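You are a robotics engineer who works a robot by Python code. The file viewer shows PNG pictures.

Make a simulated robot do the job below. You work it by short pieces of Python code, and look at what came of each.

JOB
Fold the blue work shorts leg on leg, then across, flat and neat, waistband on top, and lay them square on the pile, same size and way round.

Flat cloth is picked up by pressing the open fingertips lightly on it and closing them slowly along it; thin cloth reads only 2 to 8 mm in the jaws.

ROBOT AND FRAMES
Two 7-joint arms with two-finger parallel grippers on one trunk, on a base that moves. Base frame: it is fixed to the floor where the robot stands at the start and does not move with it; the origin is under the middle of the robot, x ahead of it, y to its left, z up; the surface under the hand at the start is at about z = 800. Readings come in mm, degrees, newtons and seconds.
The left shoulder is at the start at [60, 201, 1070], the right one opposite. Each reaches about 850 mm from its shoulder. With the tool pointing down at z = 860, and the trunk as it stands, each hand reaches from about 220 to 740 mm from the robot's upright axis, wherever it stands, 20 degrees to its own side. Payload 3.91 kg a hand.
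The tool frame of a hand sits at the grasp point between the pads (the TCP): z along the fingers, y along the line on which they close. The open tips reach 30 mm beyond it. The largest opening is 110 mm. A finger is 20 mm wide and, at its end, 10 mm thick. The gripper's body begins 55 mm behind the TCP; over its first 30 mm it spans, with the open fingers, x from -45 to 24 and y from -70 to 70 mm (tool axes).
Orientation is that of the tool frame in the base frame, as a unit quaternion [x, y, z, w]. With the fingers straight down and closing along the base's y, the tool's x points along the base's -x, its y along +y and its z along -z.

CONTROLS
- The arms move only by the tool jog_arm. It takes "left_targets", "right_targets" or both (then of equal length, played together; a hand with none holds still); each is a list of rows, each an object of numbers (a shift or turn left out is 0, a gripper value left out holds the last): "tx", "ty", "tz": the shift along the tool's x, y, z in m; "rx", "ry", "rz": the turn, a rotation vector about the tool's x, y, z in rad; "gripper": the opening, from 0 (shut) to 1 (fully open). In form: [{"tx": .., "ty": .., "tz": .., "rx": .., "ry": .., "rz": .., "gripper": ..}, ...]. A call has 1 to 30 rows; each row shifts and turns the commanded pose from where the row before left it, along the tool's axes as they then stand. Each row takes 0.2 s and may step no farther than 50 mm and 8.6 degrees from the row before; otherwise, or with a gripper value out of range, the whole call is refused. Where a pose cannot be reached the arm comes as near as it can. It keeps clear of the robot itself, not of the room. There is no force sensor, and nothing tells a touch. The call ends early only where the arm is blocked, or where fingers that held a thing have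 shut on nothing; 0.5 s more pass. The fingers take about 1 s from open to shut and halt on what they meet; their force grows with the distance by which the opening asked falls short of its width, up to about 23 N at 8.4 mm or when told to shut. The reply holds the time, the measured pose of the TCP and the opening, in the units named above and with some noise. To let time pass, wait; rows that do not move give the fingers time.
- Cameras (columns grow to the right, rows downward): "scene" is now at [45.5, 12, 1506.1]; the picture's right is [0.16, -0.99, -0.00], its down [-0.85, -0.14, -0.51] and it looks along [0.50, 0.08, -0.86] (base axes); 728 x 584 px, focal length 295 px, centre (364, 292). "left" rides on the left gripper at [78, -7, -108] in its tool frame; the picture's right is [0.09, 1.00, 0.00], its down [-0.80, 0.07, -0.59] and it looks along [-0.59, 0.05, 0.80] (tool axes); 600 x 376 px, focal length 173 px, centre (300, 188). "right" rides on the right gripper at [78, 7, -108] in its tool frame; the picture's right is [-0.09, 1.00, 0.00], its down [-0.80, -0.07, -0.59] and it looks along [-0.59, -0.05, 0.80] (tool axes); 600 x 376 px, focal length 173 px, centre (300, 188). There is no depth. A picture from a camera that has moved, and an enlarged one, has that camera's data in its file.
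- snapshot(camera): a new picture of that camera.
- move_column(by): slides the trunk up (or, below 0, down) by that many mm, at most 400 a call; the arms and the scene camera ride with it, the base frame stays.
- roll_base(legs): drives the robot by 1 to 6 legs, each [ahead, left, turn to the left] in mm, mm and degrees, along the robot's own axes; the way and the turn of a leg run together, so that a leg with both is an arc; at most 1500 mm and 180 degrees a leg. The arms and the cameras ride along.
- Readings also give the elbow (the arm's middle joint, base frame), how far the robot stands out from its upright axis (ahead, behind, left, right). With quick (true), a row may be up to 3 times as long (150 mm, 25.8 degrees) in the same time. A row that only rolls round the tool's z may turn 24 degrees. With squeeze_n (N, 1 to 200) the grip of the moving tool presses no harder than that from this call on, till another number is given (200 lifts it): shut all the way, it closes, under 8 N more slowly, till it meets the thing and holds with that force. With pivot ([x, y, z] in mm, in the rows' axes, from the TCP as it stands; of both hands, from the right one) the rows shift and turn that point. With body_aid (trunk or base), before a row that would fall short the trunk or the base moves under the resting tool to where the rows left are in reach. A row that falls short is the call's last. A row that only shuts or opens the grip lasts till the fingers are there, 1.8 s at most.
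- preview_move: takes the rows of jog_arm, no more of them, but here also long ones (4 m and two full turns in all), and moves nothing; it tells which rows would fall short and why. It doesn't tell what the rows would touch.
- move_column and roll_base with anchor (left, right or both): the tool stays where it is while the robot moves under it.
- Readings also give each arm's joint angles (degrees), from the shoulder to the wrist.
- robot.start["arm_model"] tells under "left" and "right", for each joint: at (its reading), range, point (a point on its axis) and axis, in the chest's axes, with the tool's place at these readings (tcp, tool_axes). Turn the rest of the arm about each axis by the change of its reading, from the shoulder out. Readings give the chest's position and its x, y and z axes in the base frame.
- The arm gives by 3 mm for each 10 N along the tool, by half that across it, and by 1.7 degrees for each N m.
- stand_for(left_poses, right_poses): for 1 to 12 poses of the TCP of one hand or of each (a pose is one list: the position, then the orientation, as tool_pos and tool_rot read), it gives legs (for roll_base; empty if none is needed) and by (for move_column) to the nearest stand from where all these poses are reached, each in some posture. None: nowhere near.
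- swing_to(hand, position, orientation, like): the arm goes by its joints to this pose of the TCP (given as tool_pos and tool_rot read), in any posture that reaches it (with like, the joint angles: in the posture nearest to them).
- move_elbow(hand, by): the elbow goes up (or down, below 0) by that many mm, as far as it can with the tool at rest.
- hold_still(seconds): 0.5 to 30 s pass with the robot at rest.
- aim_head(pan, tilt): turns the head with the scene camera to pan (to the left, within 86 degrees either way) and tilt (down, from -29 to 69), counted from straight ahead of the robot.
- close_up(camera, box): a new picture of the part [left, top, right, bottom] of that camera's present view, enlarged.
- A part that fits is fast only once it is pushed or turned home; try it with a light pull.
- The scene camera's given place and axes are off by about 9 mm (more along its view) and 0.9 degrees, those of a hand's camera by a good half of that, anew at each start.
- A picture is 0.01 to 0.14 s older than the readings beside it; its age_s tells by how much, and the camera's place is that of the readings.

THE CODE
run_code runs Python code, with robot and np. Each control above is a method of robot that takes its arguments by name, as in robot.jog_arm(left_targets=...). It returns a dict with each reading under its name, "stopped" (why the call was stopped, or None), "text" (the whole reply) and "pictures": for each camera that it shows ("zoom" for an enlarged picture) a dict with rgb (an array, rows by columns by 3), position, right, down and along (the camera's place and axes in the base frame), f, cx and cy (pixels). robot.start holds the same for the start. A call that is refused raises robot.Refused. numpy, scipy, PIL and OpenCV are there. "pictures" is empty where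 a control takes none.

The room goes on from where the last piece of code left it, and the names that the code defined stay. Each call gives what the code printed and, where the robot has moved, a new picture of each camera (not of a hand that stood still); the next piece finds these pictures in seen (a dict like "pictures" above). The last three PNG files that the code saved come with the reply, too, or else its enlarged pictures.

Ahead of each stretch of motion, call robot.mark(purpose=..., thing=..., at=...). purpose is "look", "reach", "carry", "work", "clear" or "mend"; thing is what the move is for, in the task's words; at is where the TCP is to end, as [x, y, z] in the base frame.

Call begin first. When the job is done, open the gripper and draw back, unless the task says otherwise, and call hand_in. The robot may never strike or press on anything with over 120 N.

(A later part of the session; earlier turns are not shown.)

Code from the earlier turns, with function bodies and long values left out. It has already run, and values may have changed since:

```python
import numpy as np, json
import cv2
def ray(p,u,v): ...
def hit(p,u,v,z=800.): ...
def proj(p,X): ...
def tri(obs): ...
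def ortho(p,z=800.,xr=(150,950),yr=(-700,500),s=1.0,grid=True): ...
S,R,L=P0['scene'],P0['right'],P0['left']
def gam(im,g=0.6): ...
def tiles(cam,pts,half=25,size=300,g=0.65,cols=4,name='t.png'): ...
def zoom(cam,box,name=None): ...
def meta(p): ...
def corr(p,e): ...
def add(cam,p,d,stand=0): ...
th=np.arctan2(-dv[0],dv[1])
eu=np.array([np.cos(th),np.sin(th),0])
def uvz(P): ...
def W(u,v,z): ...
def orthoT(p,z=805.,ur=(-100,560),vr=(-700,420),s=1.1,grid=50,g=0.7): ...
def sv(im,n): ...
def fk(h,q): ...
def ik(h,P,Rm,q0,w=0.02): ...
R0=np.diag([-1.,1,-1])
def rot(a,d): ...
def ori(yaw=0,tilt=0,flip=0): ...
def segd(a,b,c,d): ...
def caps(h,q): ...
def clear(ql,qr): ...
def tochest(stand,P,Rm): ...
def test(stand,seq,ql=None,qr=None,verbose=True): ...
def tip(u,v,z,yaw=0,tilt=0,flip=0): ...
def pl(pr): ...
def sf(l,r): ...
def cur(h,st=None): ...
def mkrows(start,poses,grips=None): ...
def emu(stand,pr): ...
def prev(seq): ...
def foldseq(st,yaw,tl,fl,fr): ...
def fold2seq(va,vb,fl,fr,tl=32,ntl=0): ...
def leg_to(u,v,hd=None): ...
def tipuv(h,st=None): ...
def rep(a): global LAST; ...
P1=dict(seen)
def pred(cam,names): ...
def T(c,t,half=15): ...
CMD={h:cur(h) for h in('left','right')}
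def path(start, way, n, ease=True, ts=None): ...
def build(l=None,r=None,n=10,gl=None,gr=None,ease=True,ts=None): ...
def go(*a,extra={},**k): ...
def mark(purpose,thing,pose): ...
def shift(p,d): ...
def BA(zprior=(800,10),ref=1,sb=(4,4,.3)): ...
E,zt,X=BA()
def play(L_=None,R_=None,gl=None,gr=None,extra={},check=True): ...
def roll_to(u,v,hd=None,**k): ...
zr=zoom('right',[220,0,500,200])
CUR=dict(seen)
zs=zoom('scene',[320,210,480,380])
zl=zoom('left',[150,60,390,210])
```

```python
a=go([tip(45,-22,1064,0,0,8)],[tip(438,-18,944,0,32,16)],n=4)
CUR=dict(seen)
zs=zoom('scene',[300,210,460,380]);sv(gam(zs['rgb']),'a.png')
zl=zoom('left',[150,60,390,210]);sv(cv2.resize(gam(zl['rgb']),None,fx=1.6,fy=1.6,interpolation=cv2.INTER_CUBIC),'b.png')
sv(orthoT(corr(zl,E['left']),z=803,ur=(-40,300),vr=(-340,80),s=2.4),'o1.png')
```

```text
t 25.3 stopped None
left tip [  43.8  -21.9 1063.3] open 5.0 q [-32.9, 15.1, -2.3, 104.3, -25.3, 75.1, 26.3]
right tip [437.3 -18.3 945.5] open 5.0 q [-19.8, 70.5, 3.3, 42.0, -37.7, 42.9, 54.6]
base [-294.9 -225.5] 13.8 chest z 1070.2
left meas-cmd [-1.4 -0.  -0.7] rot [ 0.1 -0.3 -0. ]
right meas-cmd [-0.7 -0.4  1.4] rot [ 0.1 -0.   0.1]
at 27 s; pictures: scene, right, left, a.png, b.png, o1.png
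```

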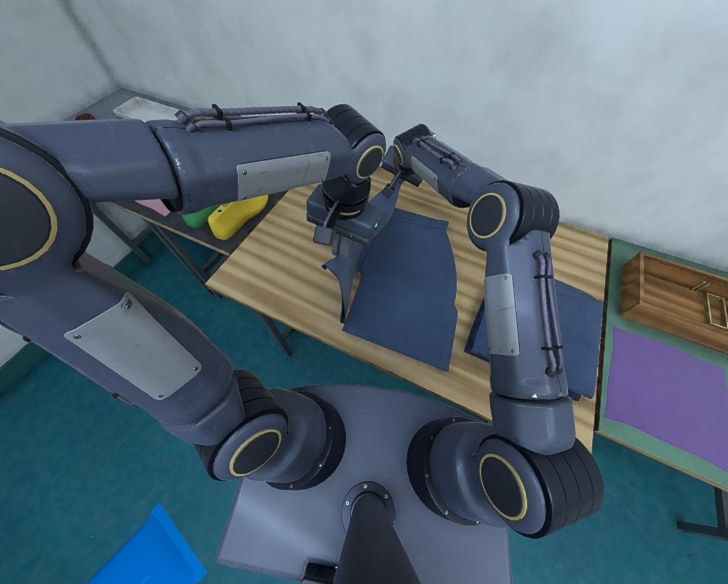

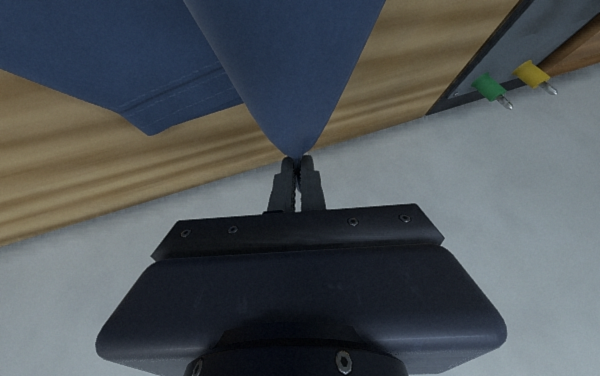

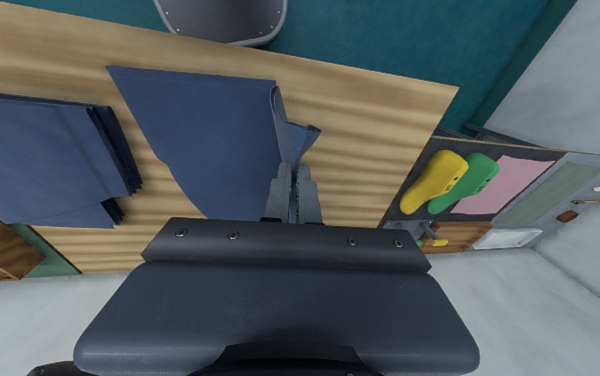

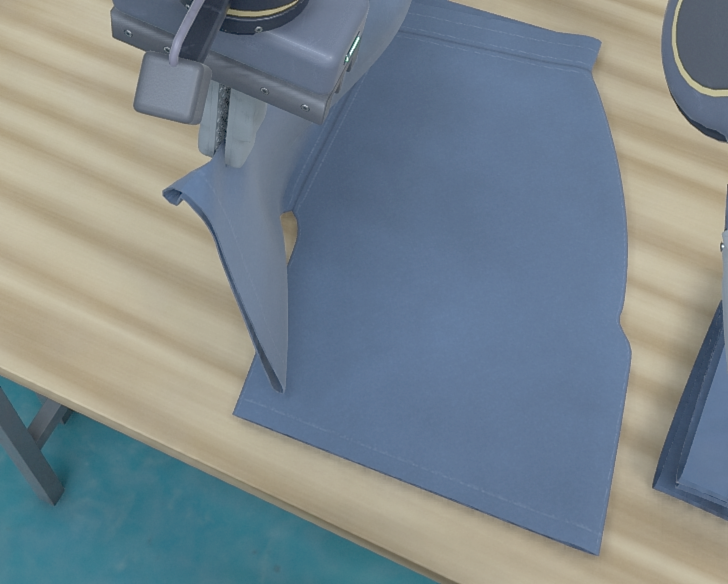

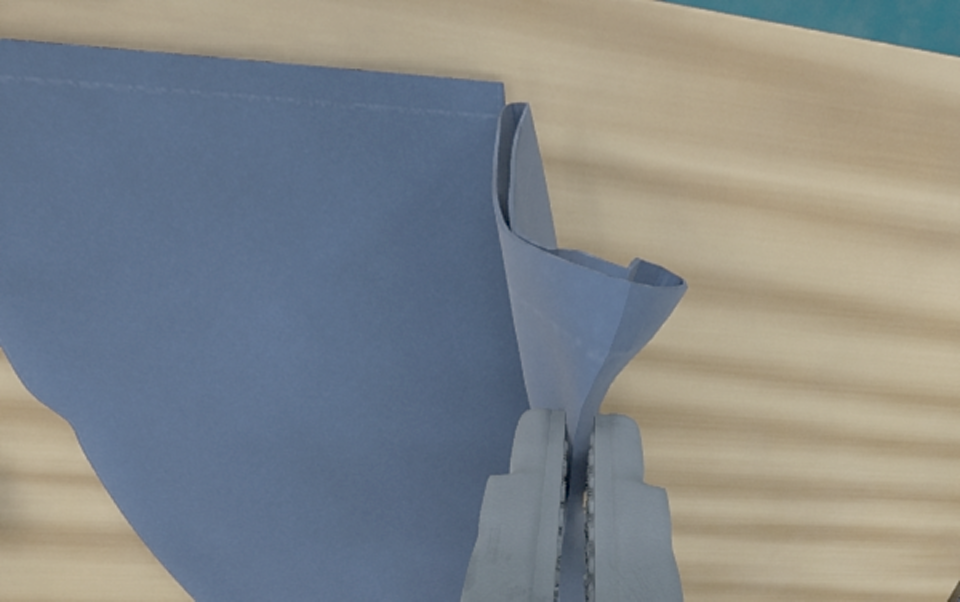

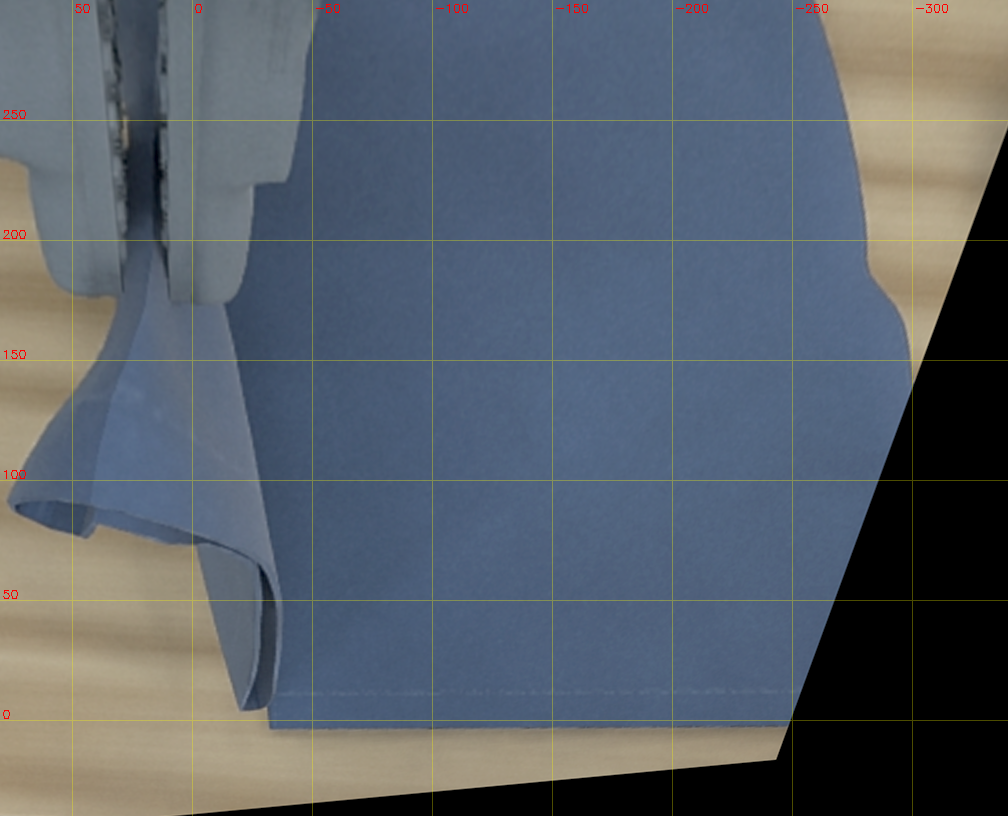

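```python
print(uvz(tri([(corr(zs,E['scene']),281,393),(corr(zl,E['left']),518/1.6,103/1.6)])[0]))
a=go([tip(41,-37,1043,0,0,9),tip(40,-62,1027,0,0,11),tip(39,-100,998,0,0,14),tip(38,-165,932,0,0,19)],
     [tip(438,-28,937,0,32,17),tip(439,-45,929,0,32,18),tip(441,-70,912,0,32,20),tip(443,-105,877,0,32,23)],n=11,ts=[0,.15,.32,.57,1])
CUR=dict(seen)
zl=zoom('left',[170,70,420,226]);sv(cv2.resize(gam(zl['rgb']),None,fx=1.6,fy=1.6,interpolation=cv2.INTER_CUBIC),'b.png')
sv(orthoT(corr(zl,E['left']),z=803,ur=(-40,300),vr=(-340,80),s=2.4),'o1.png')
```

```text
[ 11.7 -44.  816.4]
t 31.9 stopped None
left tip [  37.7 -166.   931.9] open 5.0 q [-49.7, 43.9, 0.0, 103.9, -30.9, 64.0, 57.1]
right tip [ 442.6 -104.8  878.4] open 5.0 q [-7.0, 64.4, 5.2, 62.3, -39.9, 22.2, 54.3]
base [-294.9 -225.4] 13.8 chest z 1069.5
left meas-cmd [-0.4 -0.9 -0.1] rot [-0.2 -0.   0.2]
right meas-cmd [-0.3  0.3  1.5] rot [-0.3  0.3  0.3]
at 32 s; pictures: scene, right, left, b.png, o1.png
```

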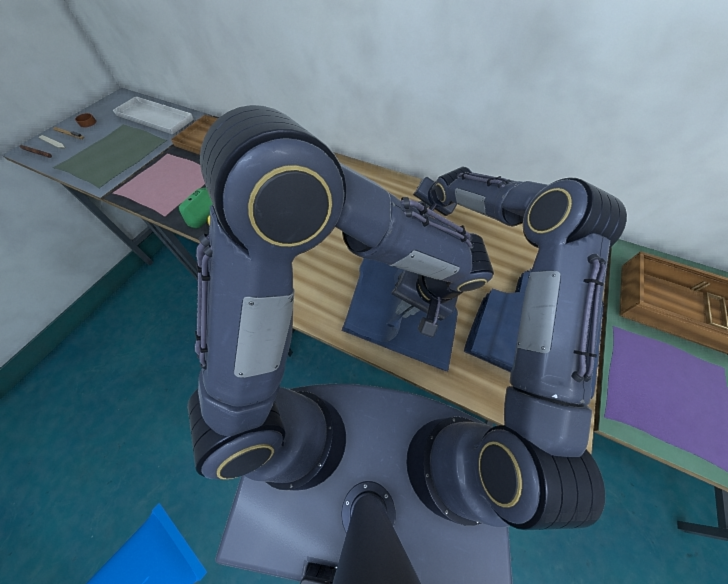

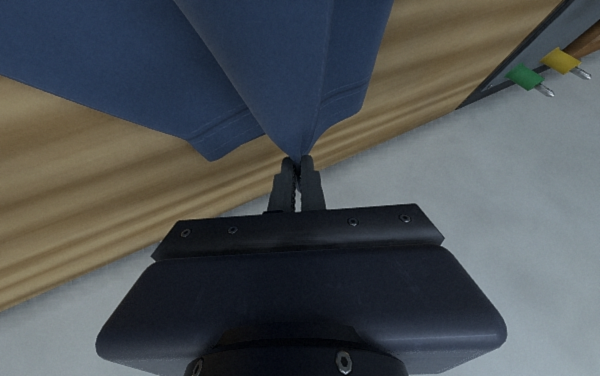

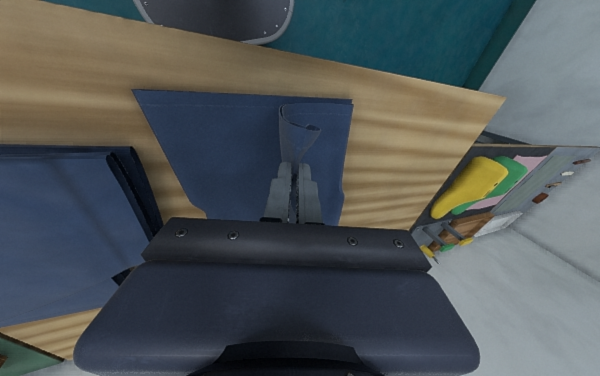

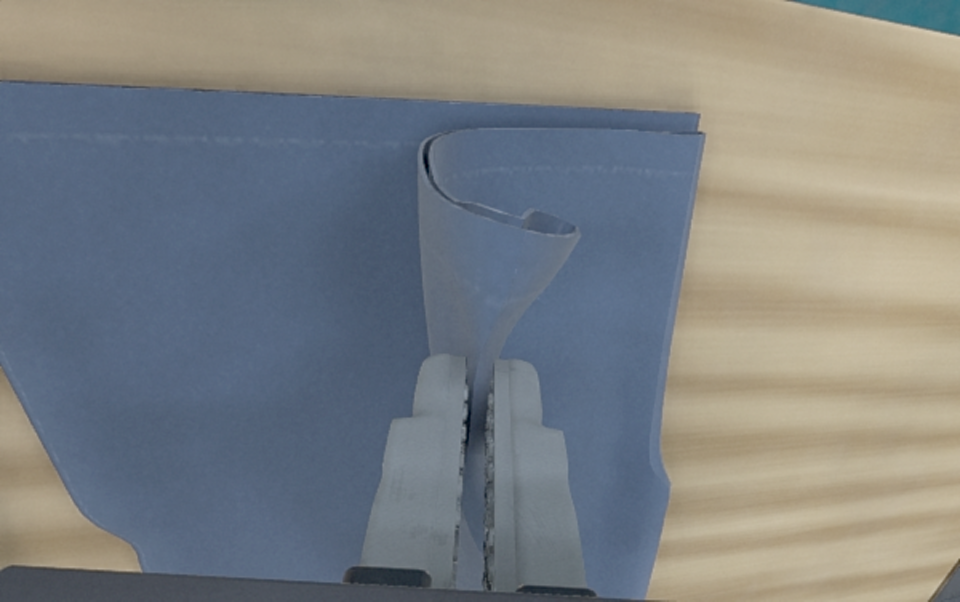

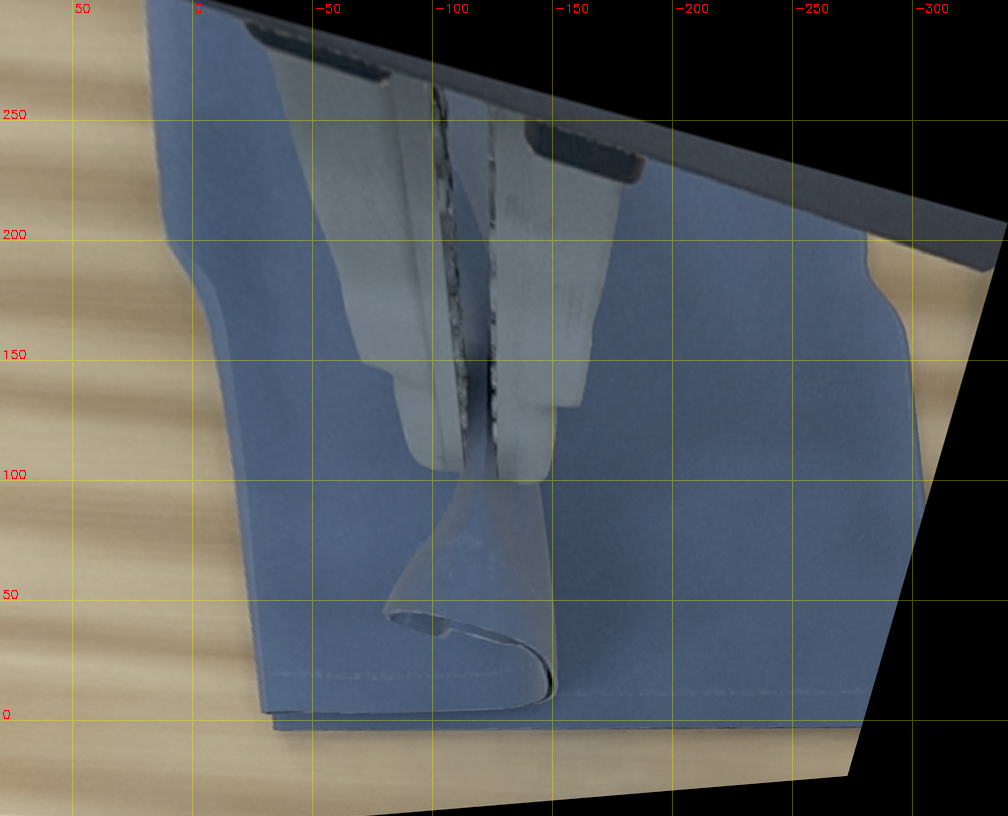

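```python
mark('work','blue work shorts, fold leg on leg',tip(35,-246,820))
a=go([tip(36,-212,876,0,0,23),tip(35,-246,822,0,0,27)],
     [tip(444,-126,849,0,32,26),tip(445,-141,824,0,32,28)],n=7)
CUR=dict(seen)
zl=zoom('left',[205,90,455,245]);sv(cv2.resize(gam(zl['rgb']),None,fx=1.6,fy=1.6,interpolation=cv2.INTER_CUBIC),'a.png')
sv(orthoT(corr(zl,E['left']),z=803,ur=(-40,220),vr=(-340,30),s=2.6),'o1.png')
```

```text
t 33.9 stopped None
left tip [  36.  -247.9  821.6] open 5.0 q [-57.7, 69.7, -0.2, 88.9, -32.1, 63.6, 68.6]
right tip [ 444.  -141.7  825.5] open 5.0 q [1.6, 66.7, 7.8, 66.9, -39.9, 11.4, 50.7]
base [-294.9 -225.4] 13.8 chest z 1070.4
left meas-cmd [ 0.9 -1.8 -0.3] rot [-0.3 -0.4  0.2]
right meas-cmd [-0.9 -0.6  1.6] rot [-0.2  0.2  0.1]
at 34 s; pictures: scene, right, left, a.png, o1.png
```

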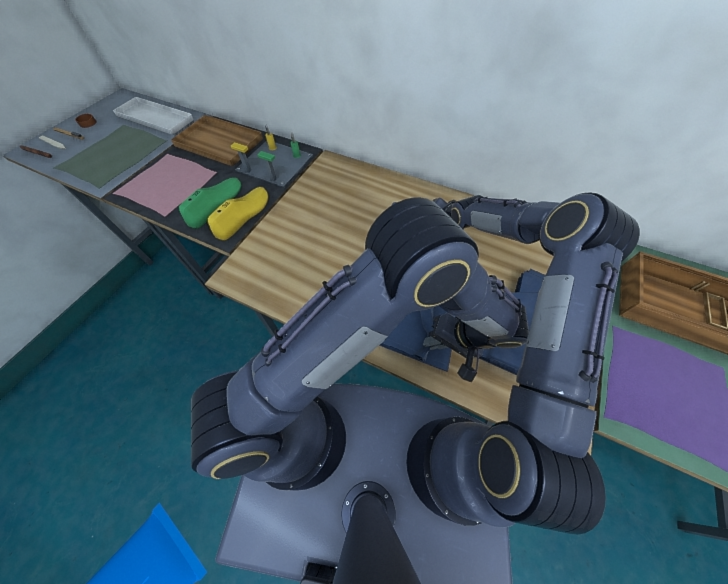

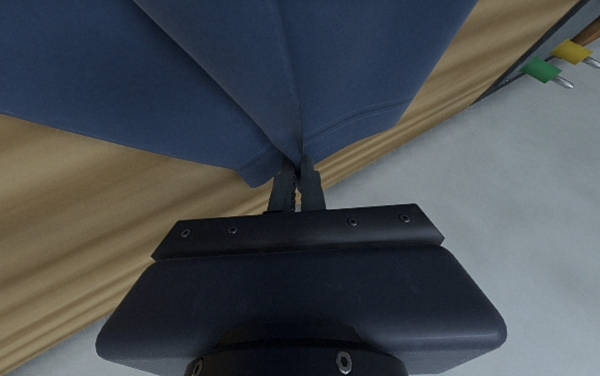

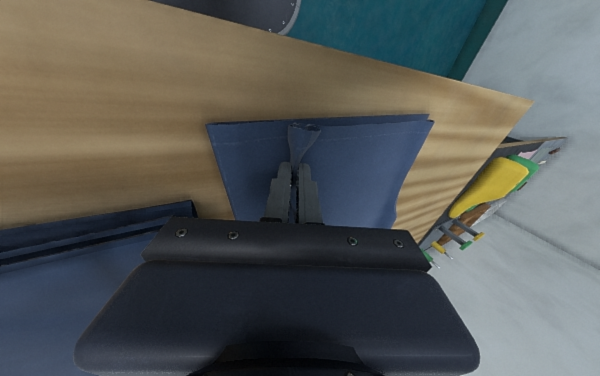

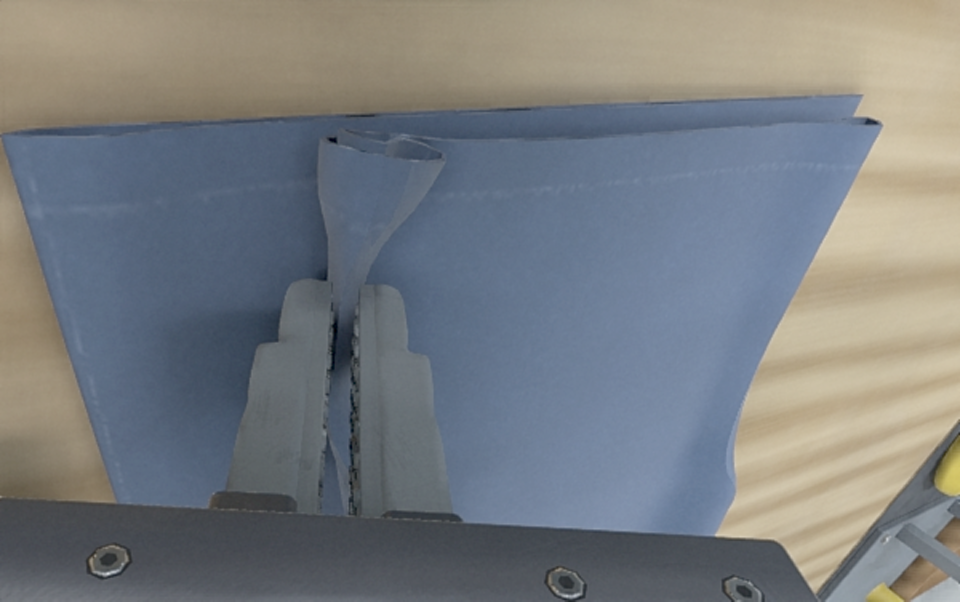

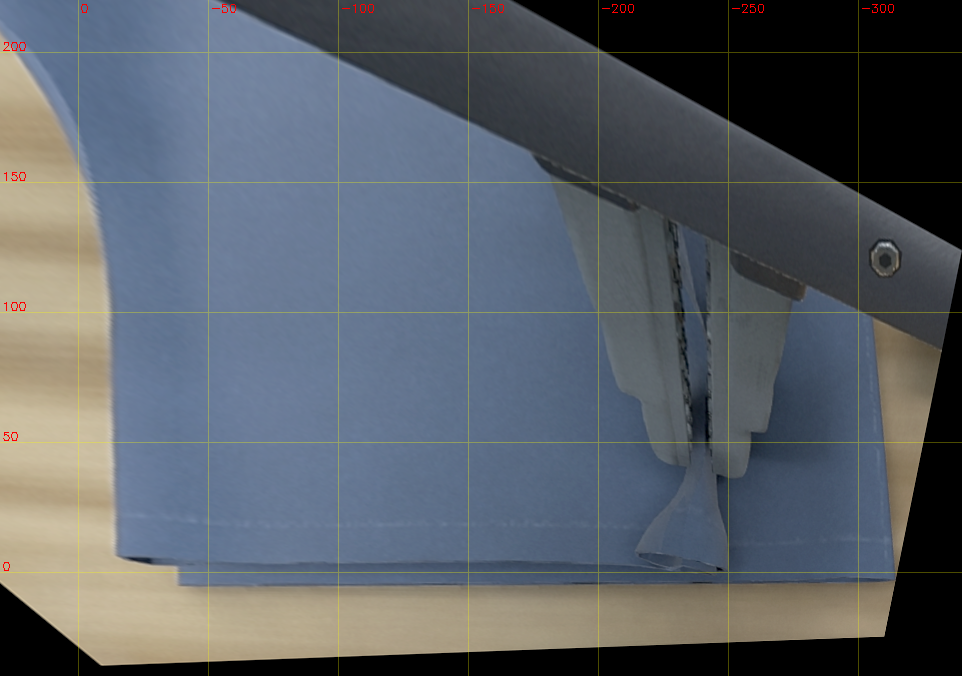

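```python
mark('clear','blue work shorts, side edge',tip(34,-305,860))
Lp=[tip(34,-252,821,0,0,27),tip(34,-257,821,0,0,26),tip(34,-257,821,0,0,25),tip(34,-262,822,0,0,23),tip(34,-268,824,0,0,21),tip(34,-275,826,0,0,19),tip(34,-285,828,0,0,17),tip(34,-296,832,0,0,15),tip(34,-306,842,0,0,13),tip(34,-312,860,0,0,11)]
Rp=[tip(445,-142,824,0,32,28),tip(445,-143,824,0,32,27),tip(445,-143,824,0,32,26),tip(445,-148,826,0,32,24),tip(445,-154,828,0,32,22),tip(445,-161,831,0,32,20),tip(445,-171,834,0,32,18),tip(445,-182,838,0,32,16),tip(445,-192,847,0,32,14),tip(445,-198,865,0,32,12)]
g=[None,None,18,28,38,44,44,44,44,44]
a=play(Lp,Rp,g,g)
```

```text
t 36.8 stopped None
left tip [  35.1 -313.2  860.1] open 44.5 q [-53.5, 63.1, 8.4, 88.6, -29.7, 58.4, 67.5]
right tip [ 444.9 -198.6  866. ] open 44.0 q [-5.2, 59.7, -1.7, 68.8, -42.4, 23.2, 50.7]
base [-294.9 -225.4] 13.8 chest z 1070.6
left meas-cmd [ 1.  -1.   0.2] rot [-0.4 -0.   0.2]
right meas-cmd [-0.1 -0.5  1. ] rot [-0.3 -0.1  0.2]
at 37 s; pictures: scene, right, left
```

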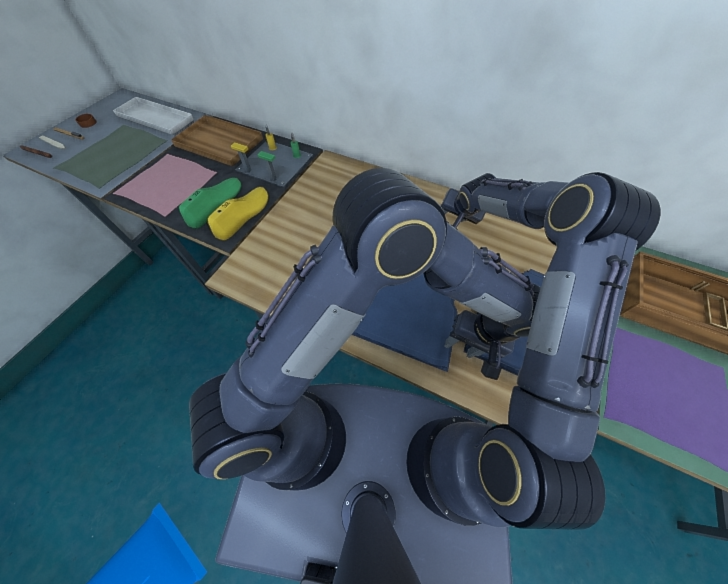

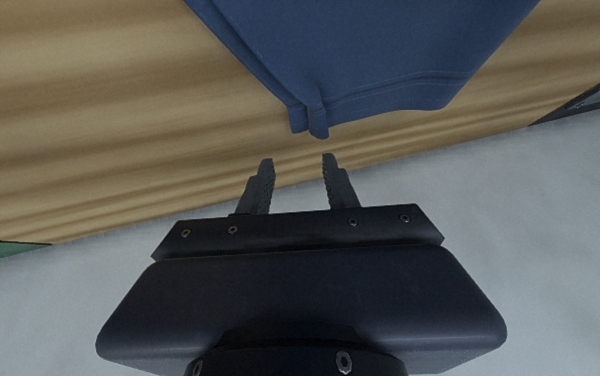

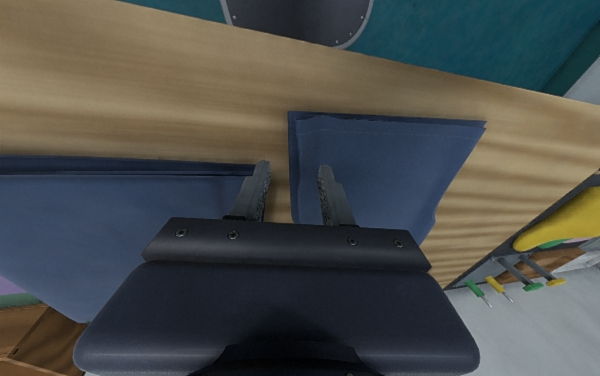

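```python
CUR=dict(seen)
zl=zoom('left',[270,90,500,240]);sv(orthoT(corr(zl,E['left']),z=805,ur=(-40,260),vr=(-350,40),s=2.6),'o1.png')
zr=zoom('right',[255,70,375,145]);sv(cv2.resize(gam(zr['rgb'],.5),None,fx=1.8,fy=1.8,interpolation=cv2.INTER_CUBIC),'a.png')
sv(orthoT(corr(CUR['right'],E['right']),z=807,ur=(280,520),vr=(-300,50),s=2.8,g=.55),'o2.png')
```

```text
at 37 s; pictures: o1.png, a.png, o2.png
```

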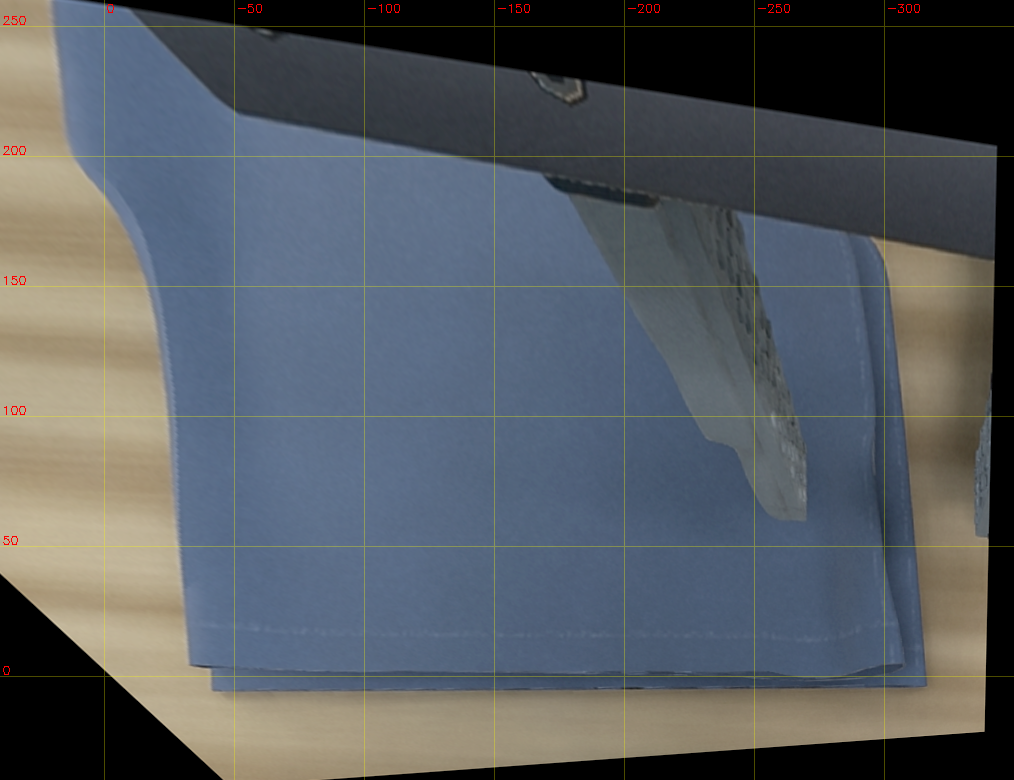

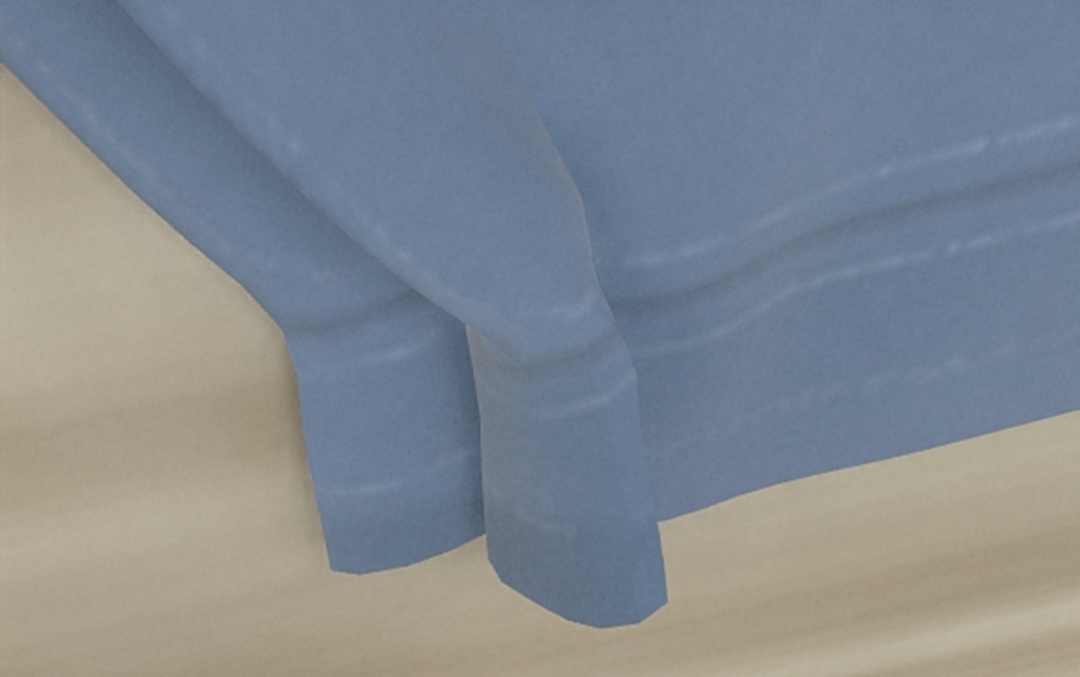

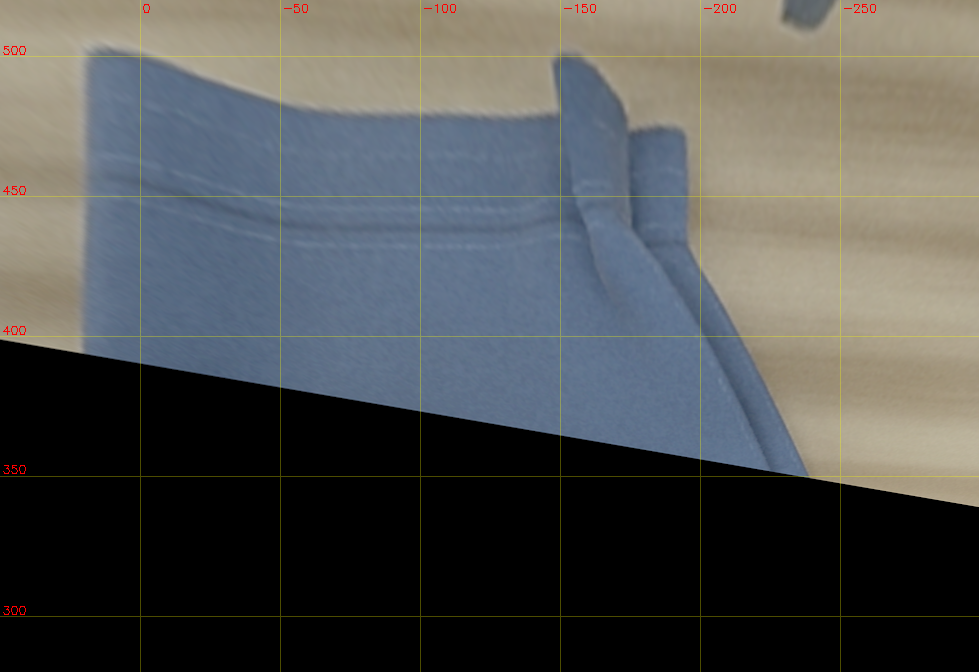

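```python
S1=corr(P1['scene'],E['scene']);S3=corr(CUR['scene'],E['scene']);Sc=corr(S,E['scene'])
print('left foot',uvz(tri([(Sc,306,346),(S1,327,374),(S3,290,355)])[0]))
print('table right corner',uvz(hit(S1,716,523,799)),'edge',uvz(hit(S1,692,262,799)))
for z in (200,300,400,500): print(z,uvz(hit(Sc,503,421,z)),uvz(hit(Sc,507,394,z)))
Lc=corr(CUR['left'],E['left'])
for z in (250,300): print('base front',z,uvz(hit(Lc,262,30,z)),uvz(hit(Lc,335,47,z)),uvz(hit(Lc,360,33,z)))
B=(-294.9,-225.4,13.8,1070);C=(-345,-520,13.8,1070)
def pair(uc,vc,z,yaw,flip=0,d=190):
    # yaw -90: left hand at +v; yaw 0: left hand near
    e=rot('z',yaw)@np.array([-1.,0,0])*d/2
    def one(u,v):
        Rm=rot('z',np.degrees(th)+yaw)@rot('x',flip)@R0
        return W(u,v,z)-Rm[:,2]*30,Rm
    return one(uc+e[0],vc+e[1]),one(uc-e[0],vc-e[1])
seq=[(B,tip(120,-180,890,-45),tip(330,-240,890,-45,15)),(B,*pair(203,-140,850,-90)),(B,*pair(203,-140,802,-90)),(B,*pair(203,-140,950,-90)),(B,*pair(203,-140,1070,-85)),(B,*pair(210,-150,1075,-45)),(B,*pair(215,-160,1075,-3.5)),(B,*pair(212,-250,980,-3.5,8)),(B,*pair(210,-290,930,-3.5,10)),
     (C,*pair(188,-596,860,-3.5,25)),(C,*pair(186,-640,900,-3.5,15))]
prev(seq)
```

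```text
left foot [ 54.3 361.7 -10.5]
table right corner [ -75.7 -636.5  799. ] edge [ 614.4 -677.8  799. ]
200 [  26.  -606.2  200. ] [ 141.3 -604.   200. ]
300 [  -2.3 -571.1  300. ] [ 104.2 -569.1  300. ]
400 [ -30.6 -536.   400. ] [  67.1 -534.2  400. ]
500 [ -59. -501.  500.] [  30.  -499.3  500. ]
base front 250 [-117.8 -328.4  250. ] [-102.3  -78.2  250. ] [-148.6    3.7  250. ]
base front 300 [-112.9 -329.5  300. ] [-98.5 -96.1 300. ] [-141.7  -19.6  300. ]
every row is in reach
at 37 s; pictures: scene
```

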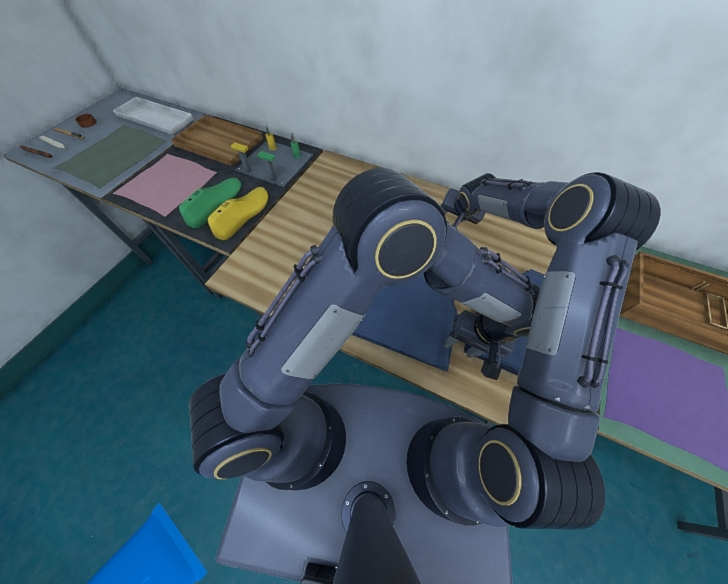

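```python
l,r=pair(203,-140,850,-90)
mark('reach','blue work shorts, cross fold line',pair(203,-140,803,-90)[0])
a=go([tip(105,-170,890,-42,0,4),l],[tip(335,-225,890,-42,16,4),r],n=17,gl=np.linspace(47,66,17),gr=np.linspace(47,66,17))
```

```text
t 40.8 stopped None
left tip [202.9 -45.1 850.2] open 64.5 q [-1.0, 57.2, 25.0, 83.0, -48.2, 59.5, -55.8]
right tip [ 202.  -235.3  851.9] open 66.0 q [-22.3, 46.0, -16.3, 97.9, -12.8, 41.3, 123.8]
base [-294.9 -225.4] 13.8 chest z 1069.4
left meas-cmd [-0.3 -0.   0.2] rot [-0.2 -0.3  0.2]
right meas-cmd [-1.2 -0.2  1.9] rot [-0.3 -0.2  0.2]
at 41 s; pictures: scene, right, left
```

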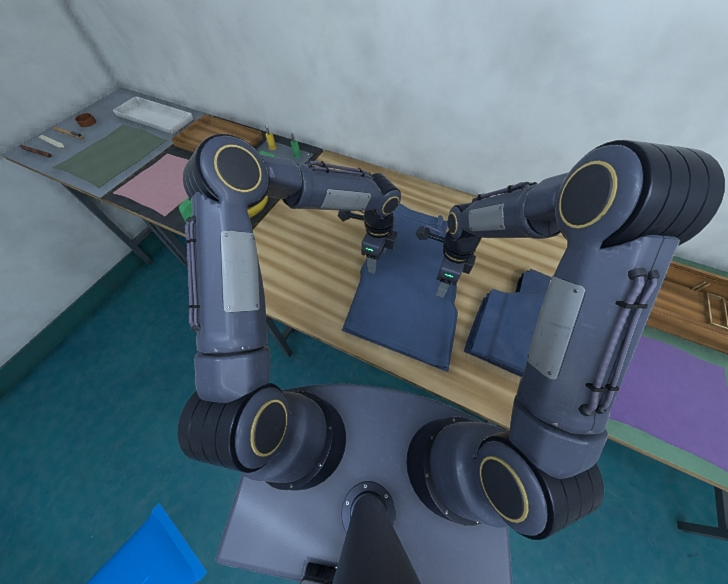

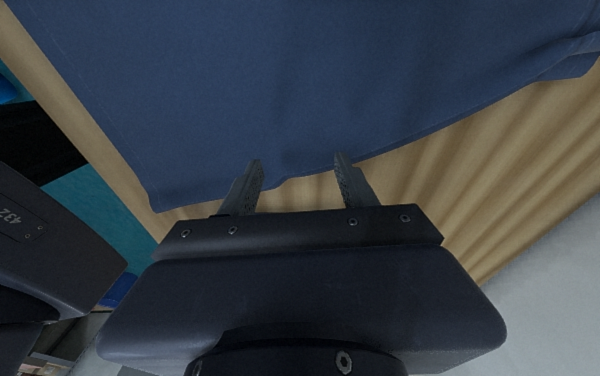

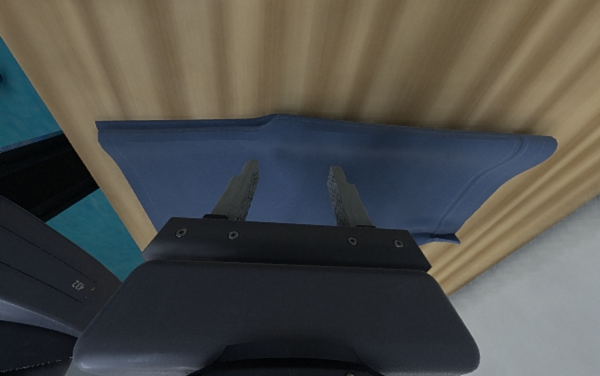

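```python
CUR=dict(seen);P4=dict(seen)
zs=zoom('scene',[310,195,540,380]);sv(orthoT(corr(zs,E['scene']),z=806,ur=(-60,530),vr=(-420,80),s=1.7),'o1.png')
sv(orthoT(corr(CUR['left'],E['left']),z=804,ur=(-60,530),vr=(-200,80),s=1.7),'o2.png')
zq=zoom('scene',[415,200,465,240]);zl=zoom('left',[410,205,490,255]);zr=zoom('right',[520,20,600,90])
sv(np.vstack([np.hstack([cv2.resize(gam(zq['rgb']),(600,480)),np.zeros((480,600,3),np.uint8)]),np.hstack([gam(zl['rgb']),gam(zr['rgb'],.5)])]),'a.png')
```

```text
at 41 s; pictures: o1.png, o2.png, a.png
```

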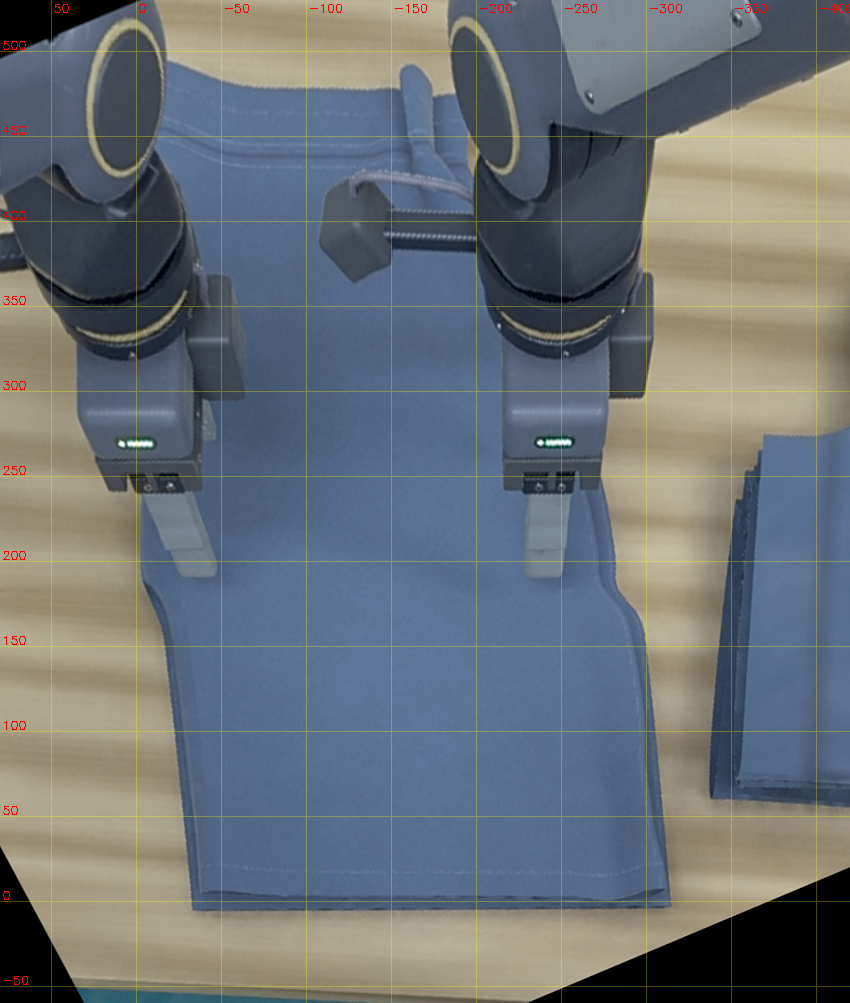

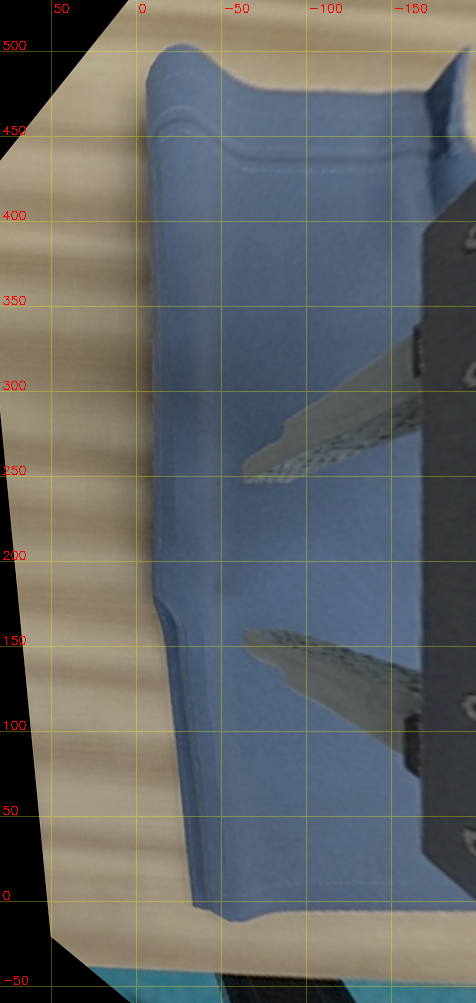

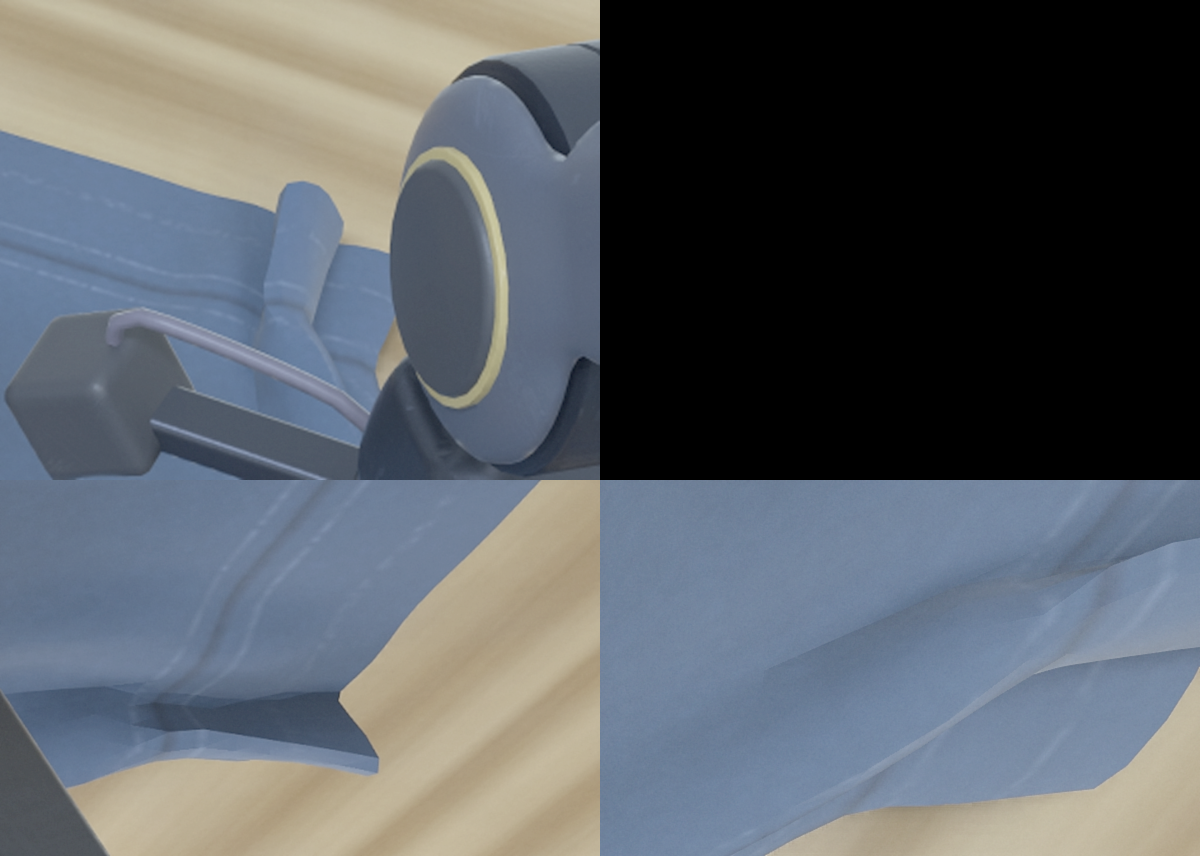

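```python
l,r=pair(203,-145,803,-90,d=186)
r=(r[0]+np.array([0,0,-1.2])+eu*1.0,r[1])
a=go([l],[r],n=6,gl=66,gr=66)
```

```text
t 42.4 stopped None
left tip [203.6 -51.5 805.2] open 64.5 q [-1.5, 62.4, 22.3, 82.5, -50.7, 54.6, -53.7]
right tip [ 203.7 -237.5  804.9] open 65.8 q [-19.0, 52.2, -15.2, 97.4, -14.2, 35.3, 124.6]
base [-294.9 -225.4] 13.8 chest z 1070.6
left meas-cmd [0.4 0.5 2.2] rot [-0.2 -0.3  0.2]
right meas-cmd [-0.4  0.6  3.1] rot [-0.2 -0.1  0.2]
at 42 s; pictures: scene, right, left
```

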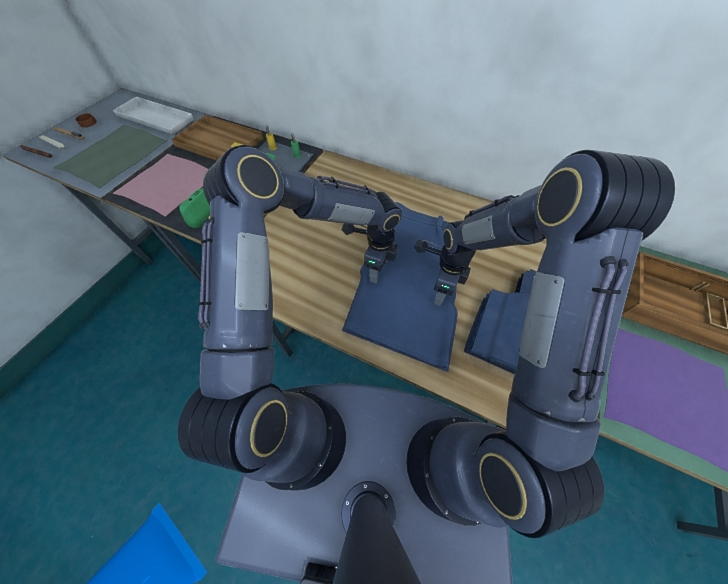

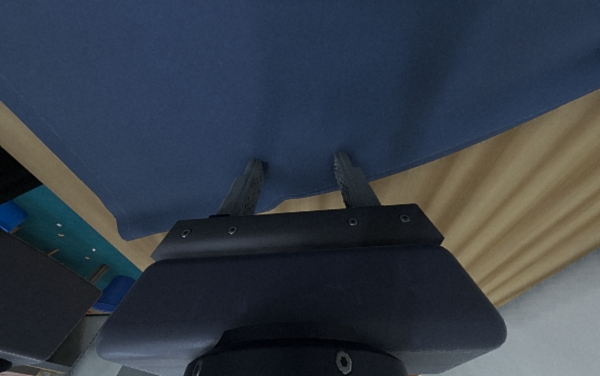

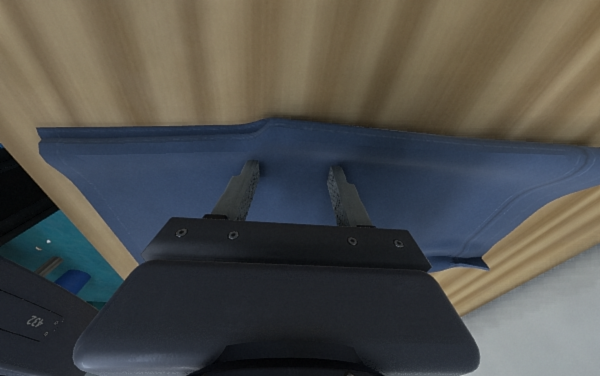

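```python
ops=[61,57,53,49,45,41,37]
a=play([CMD['left']]*len(ops),[CMD['right']]*len(ops),ops,ops)
CUR=dict(seen)
zs=zoom('scene',[310,195,540,380]);sv(orthoT(corr(zs,E['scene']),z=806,ur=(-60,530),vr=(-420,80),s=1.7),'o1.png')
zl=zoom('left',[200,90,390,210]);zr=zoom('right',[200,110,390,230]);sv(np.hstack([gam(zl['rgb']),gam(zr['rgb'],.5)]),'a.png')
```

```text
t 44.4 stopped None
left tip [203.9 -52.4 804.9] open 37.0 q [-1.6, 62.5, 22.2, 82.3, -50.7, 54.7, -53.5]
right tip [ 203.9 -237.2  804.9] open 37.0 q [-18.9, 52.2, -15.1, 97.3, -14.0, 35.3, 124.4]
base [-294.9 -225.4] 13.8 chest z 1070.4
left meas-cmd [ 0.7 -0.4  1.9] rot [-0.  -0.3  0.4]
right meas-cmd [-0.2  0.9  3.1] rot [-0.2 -0.1  0.2]
at 45 s; pictures: scene, right, left, o1.png, a.png
```

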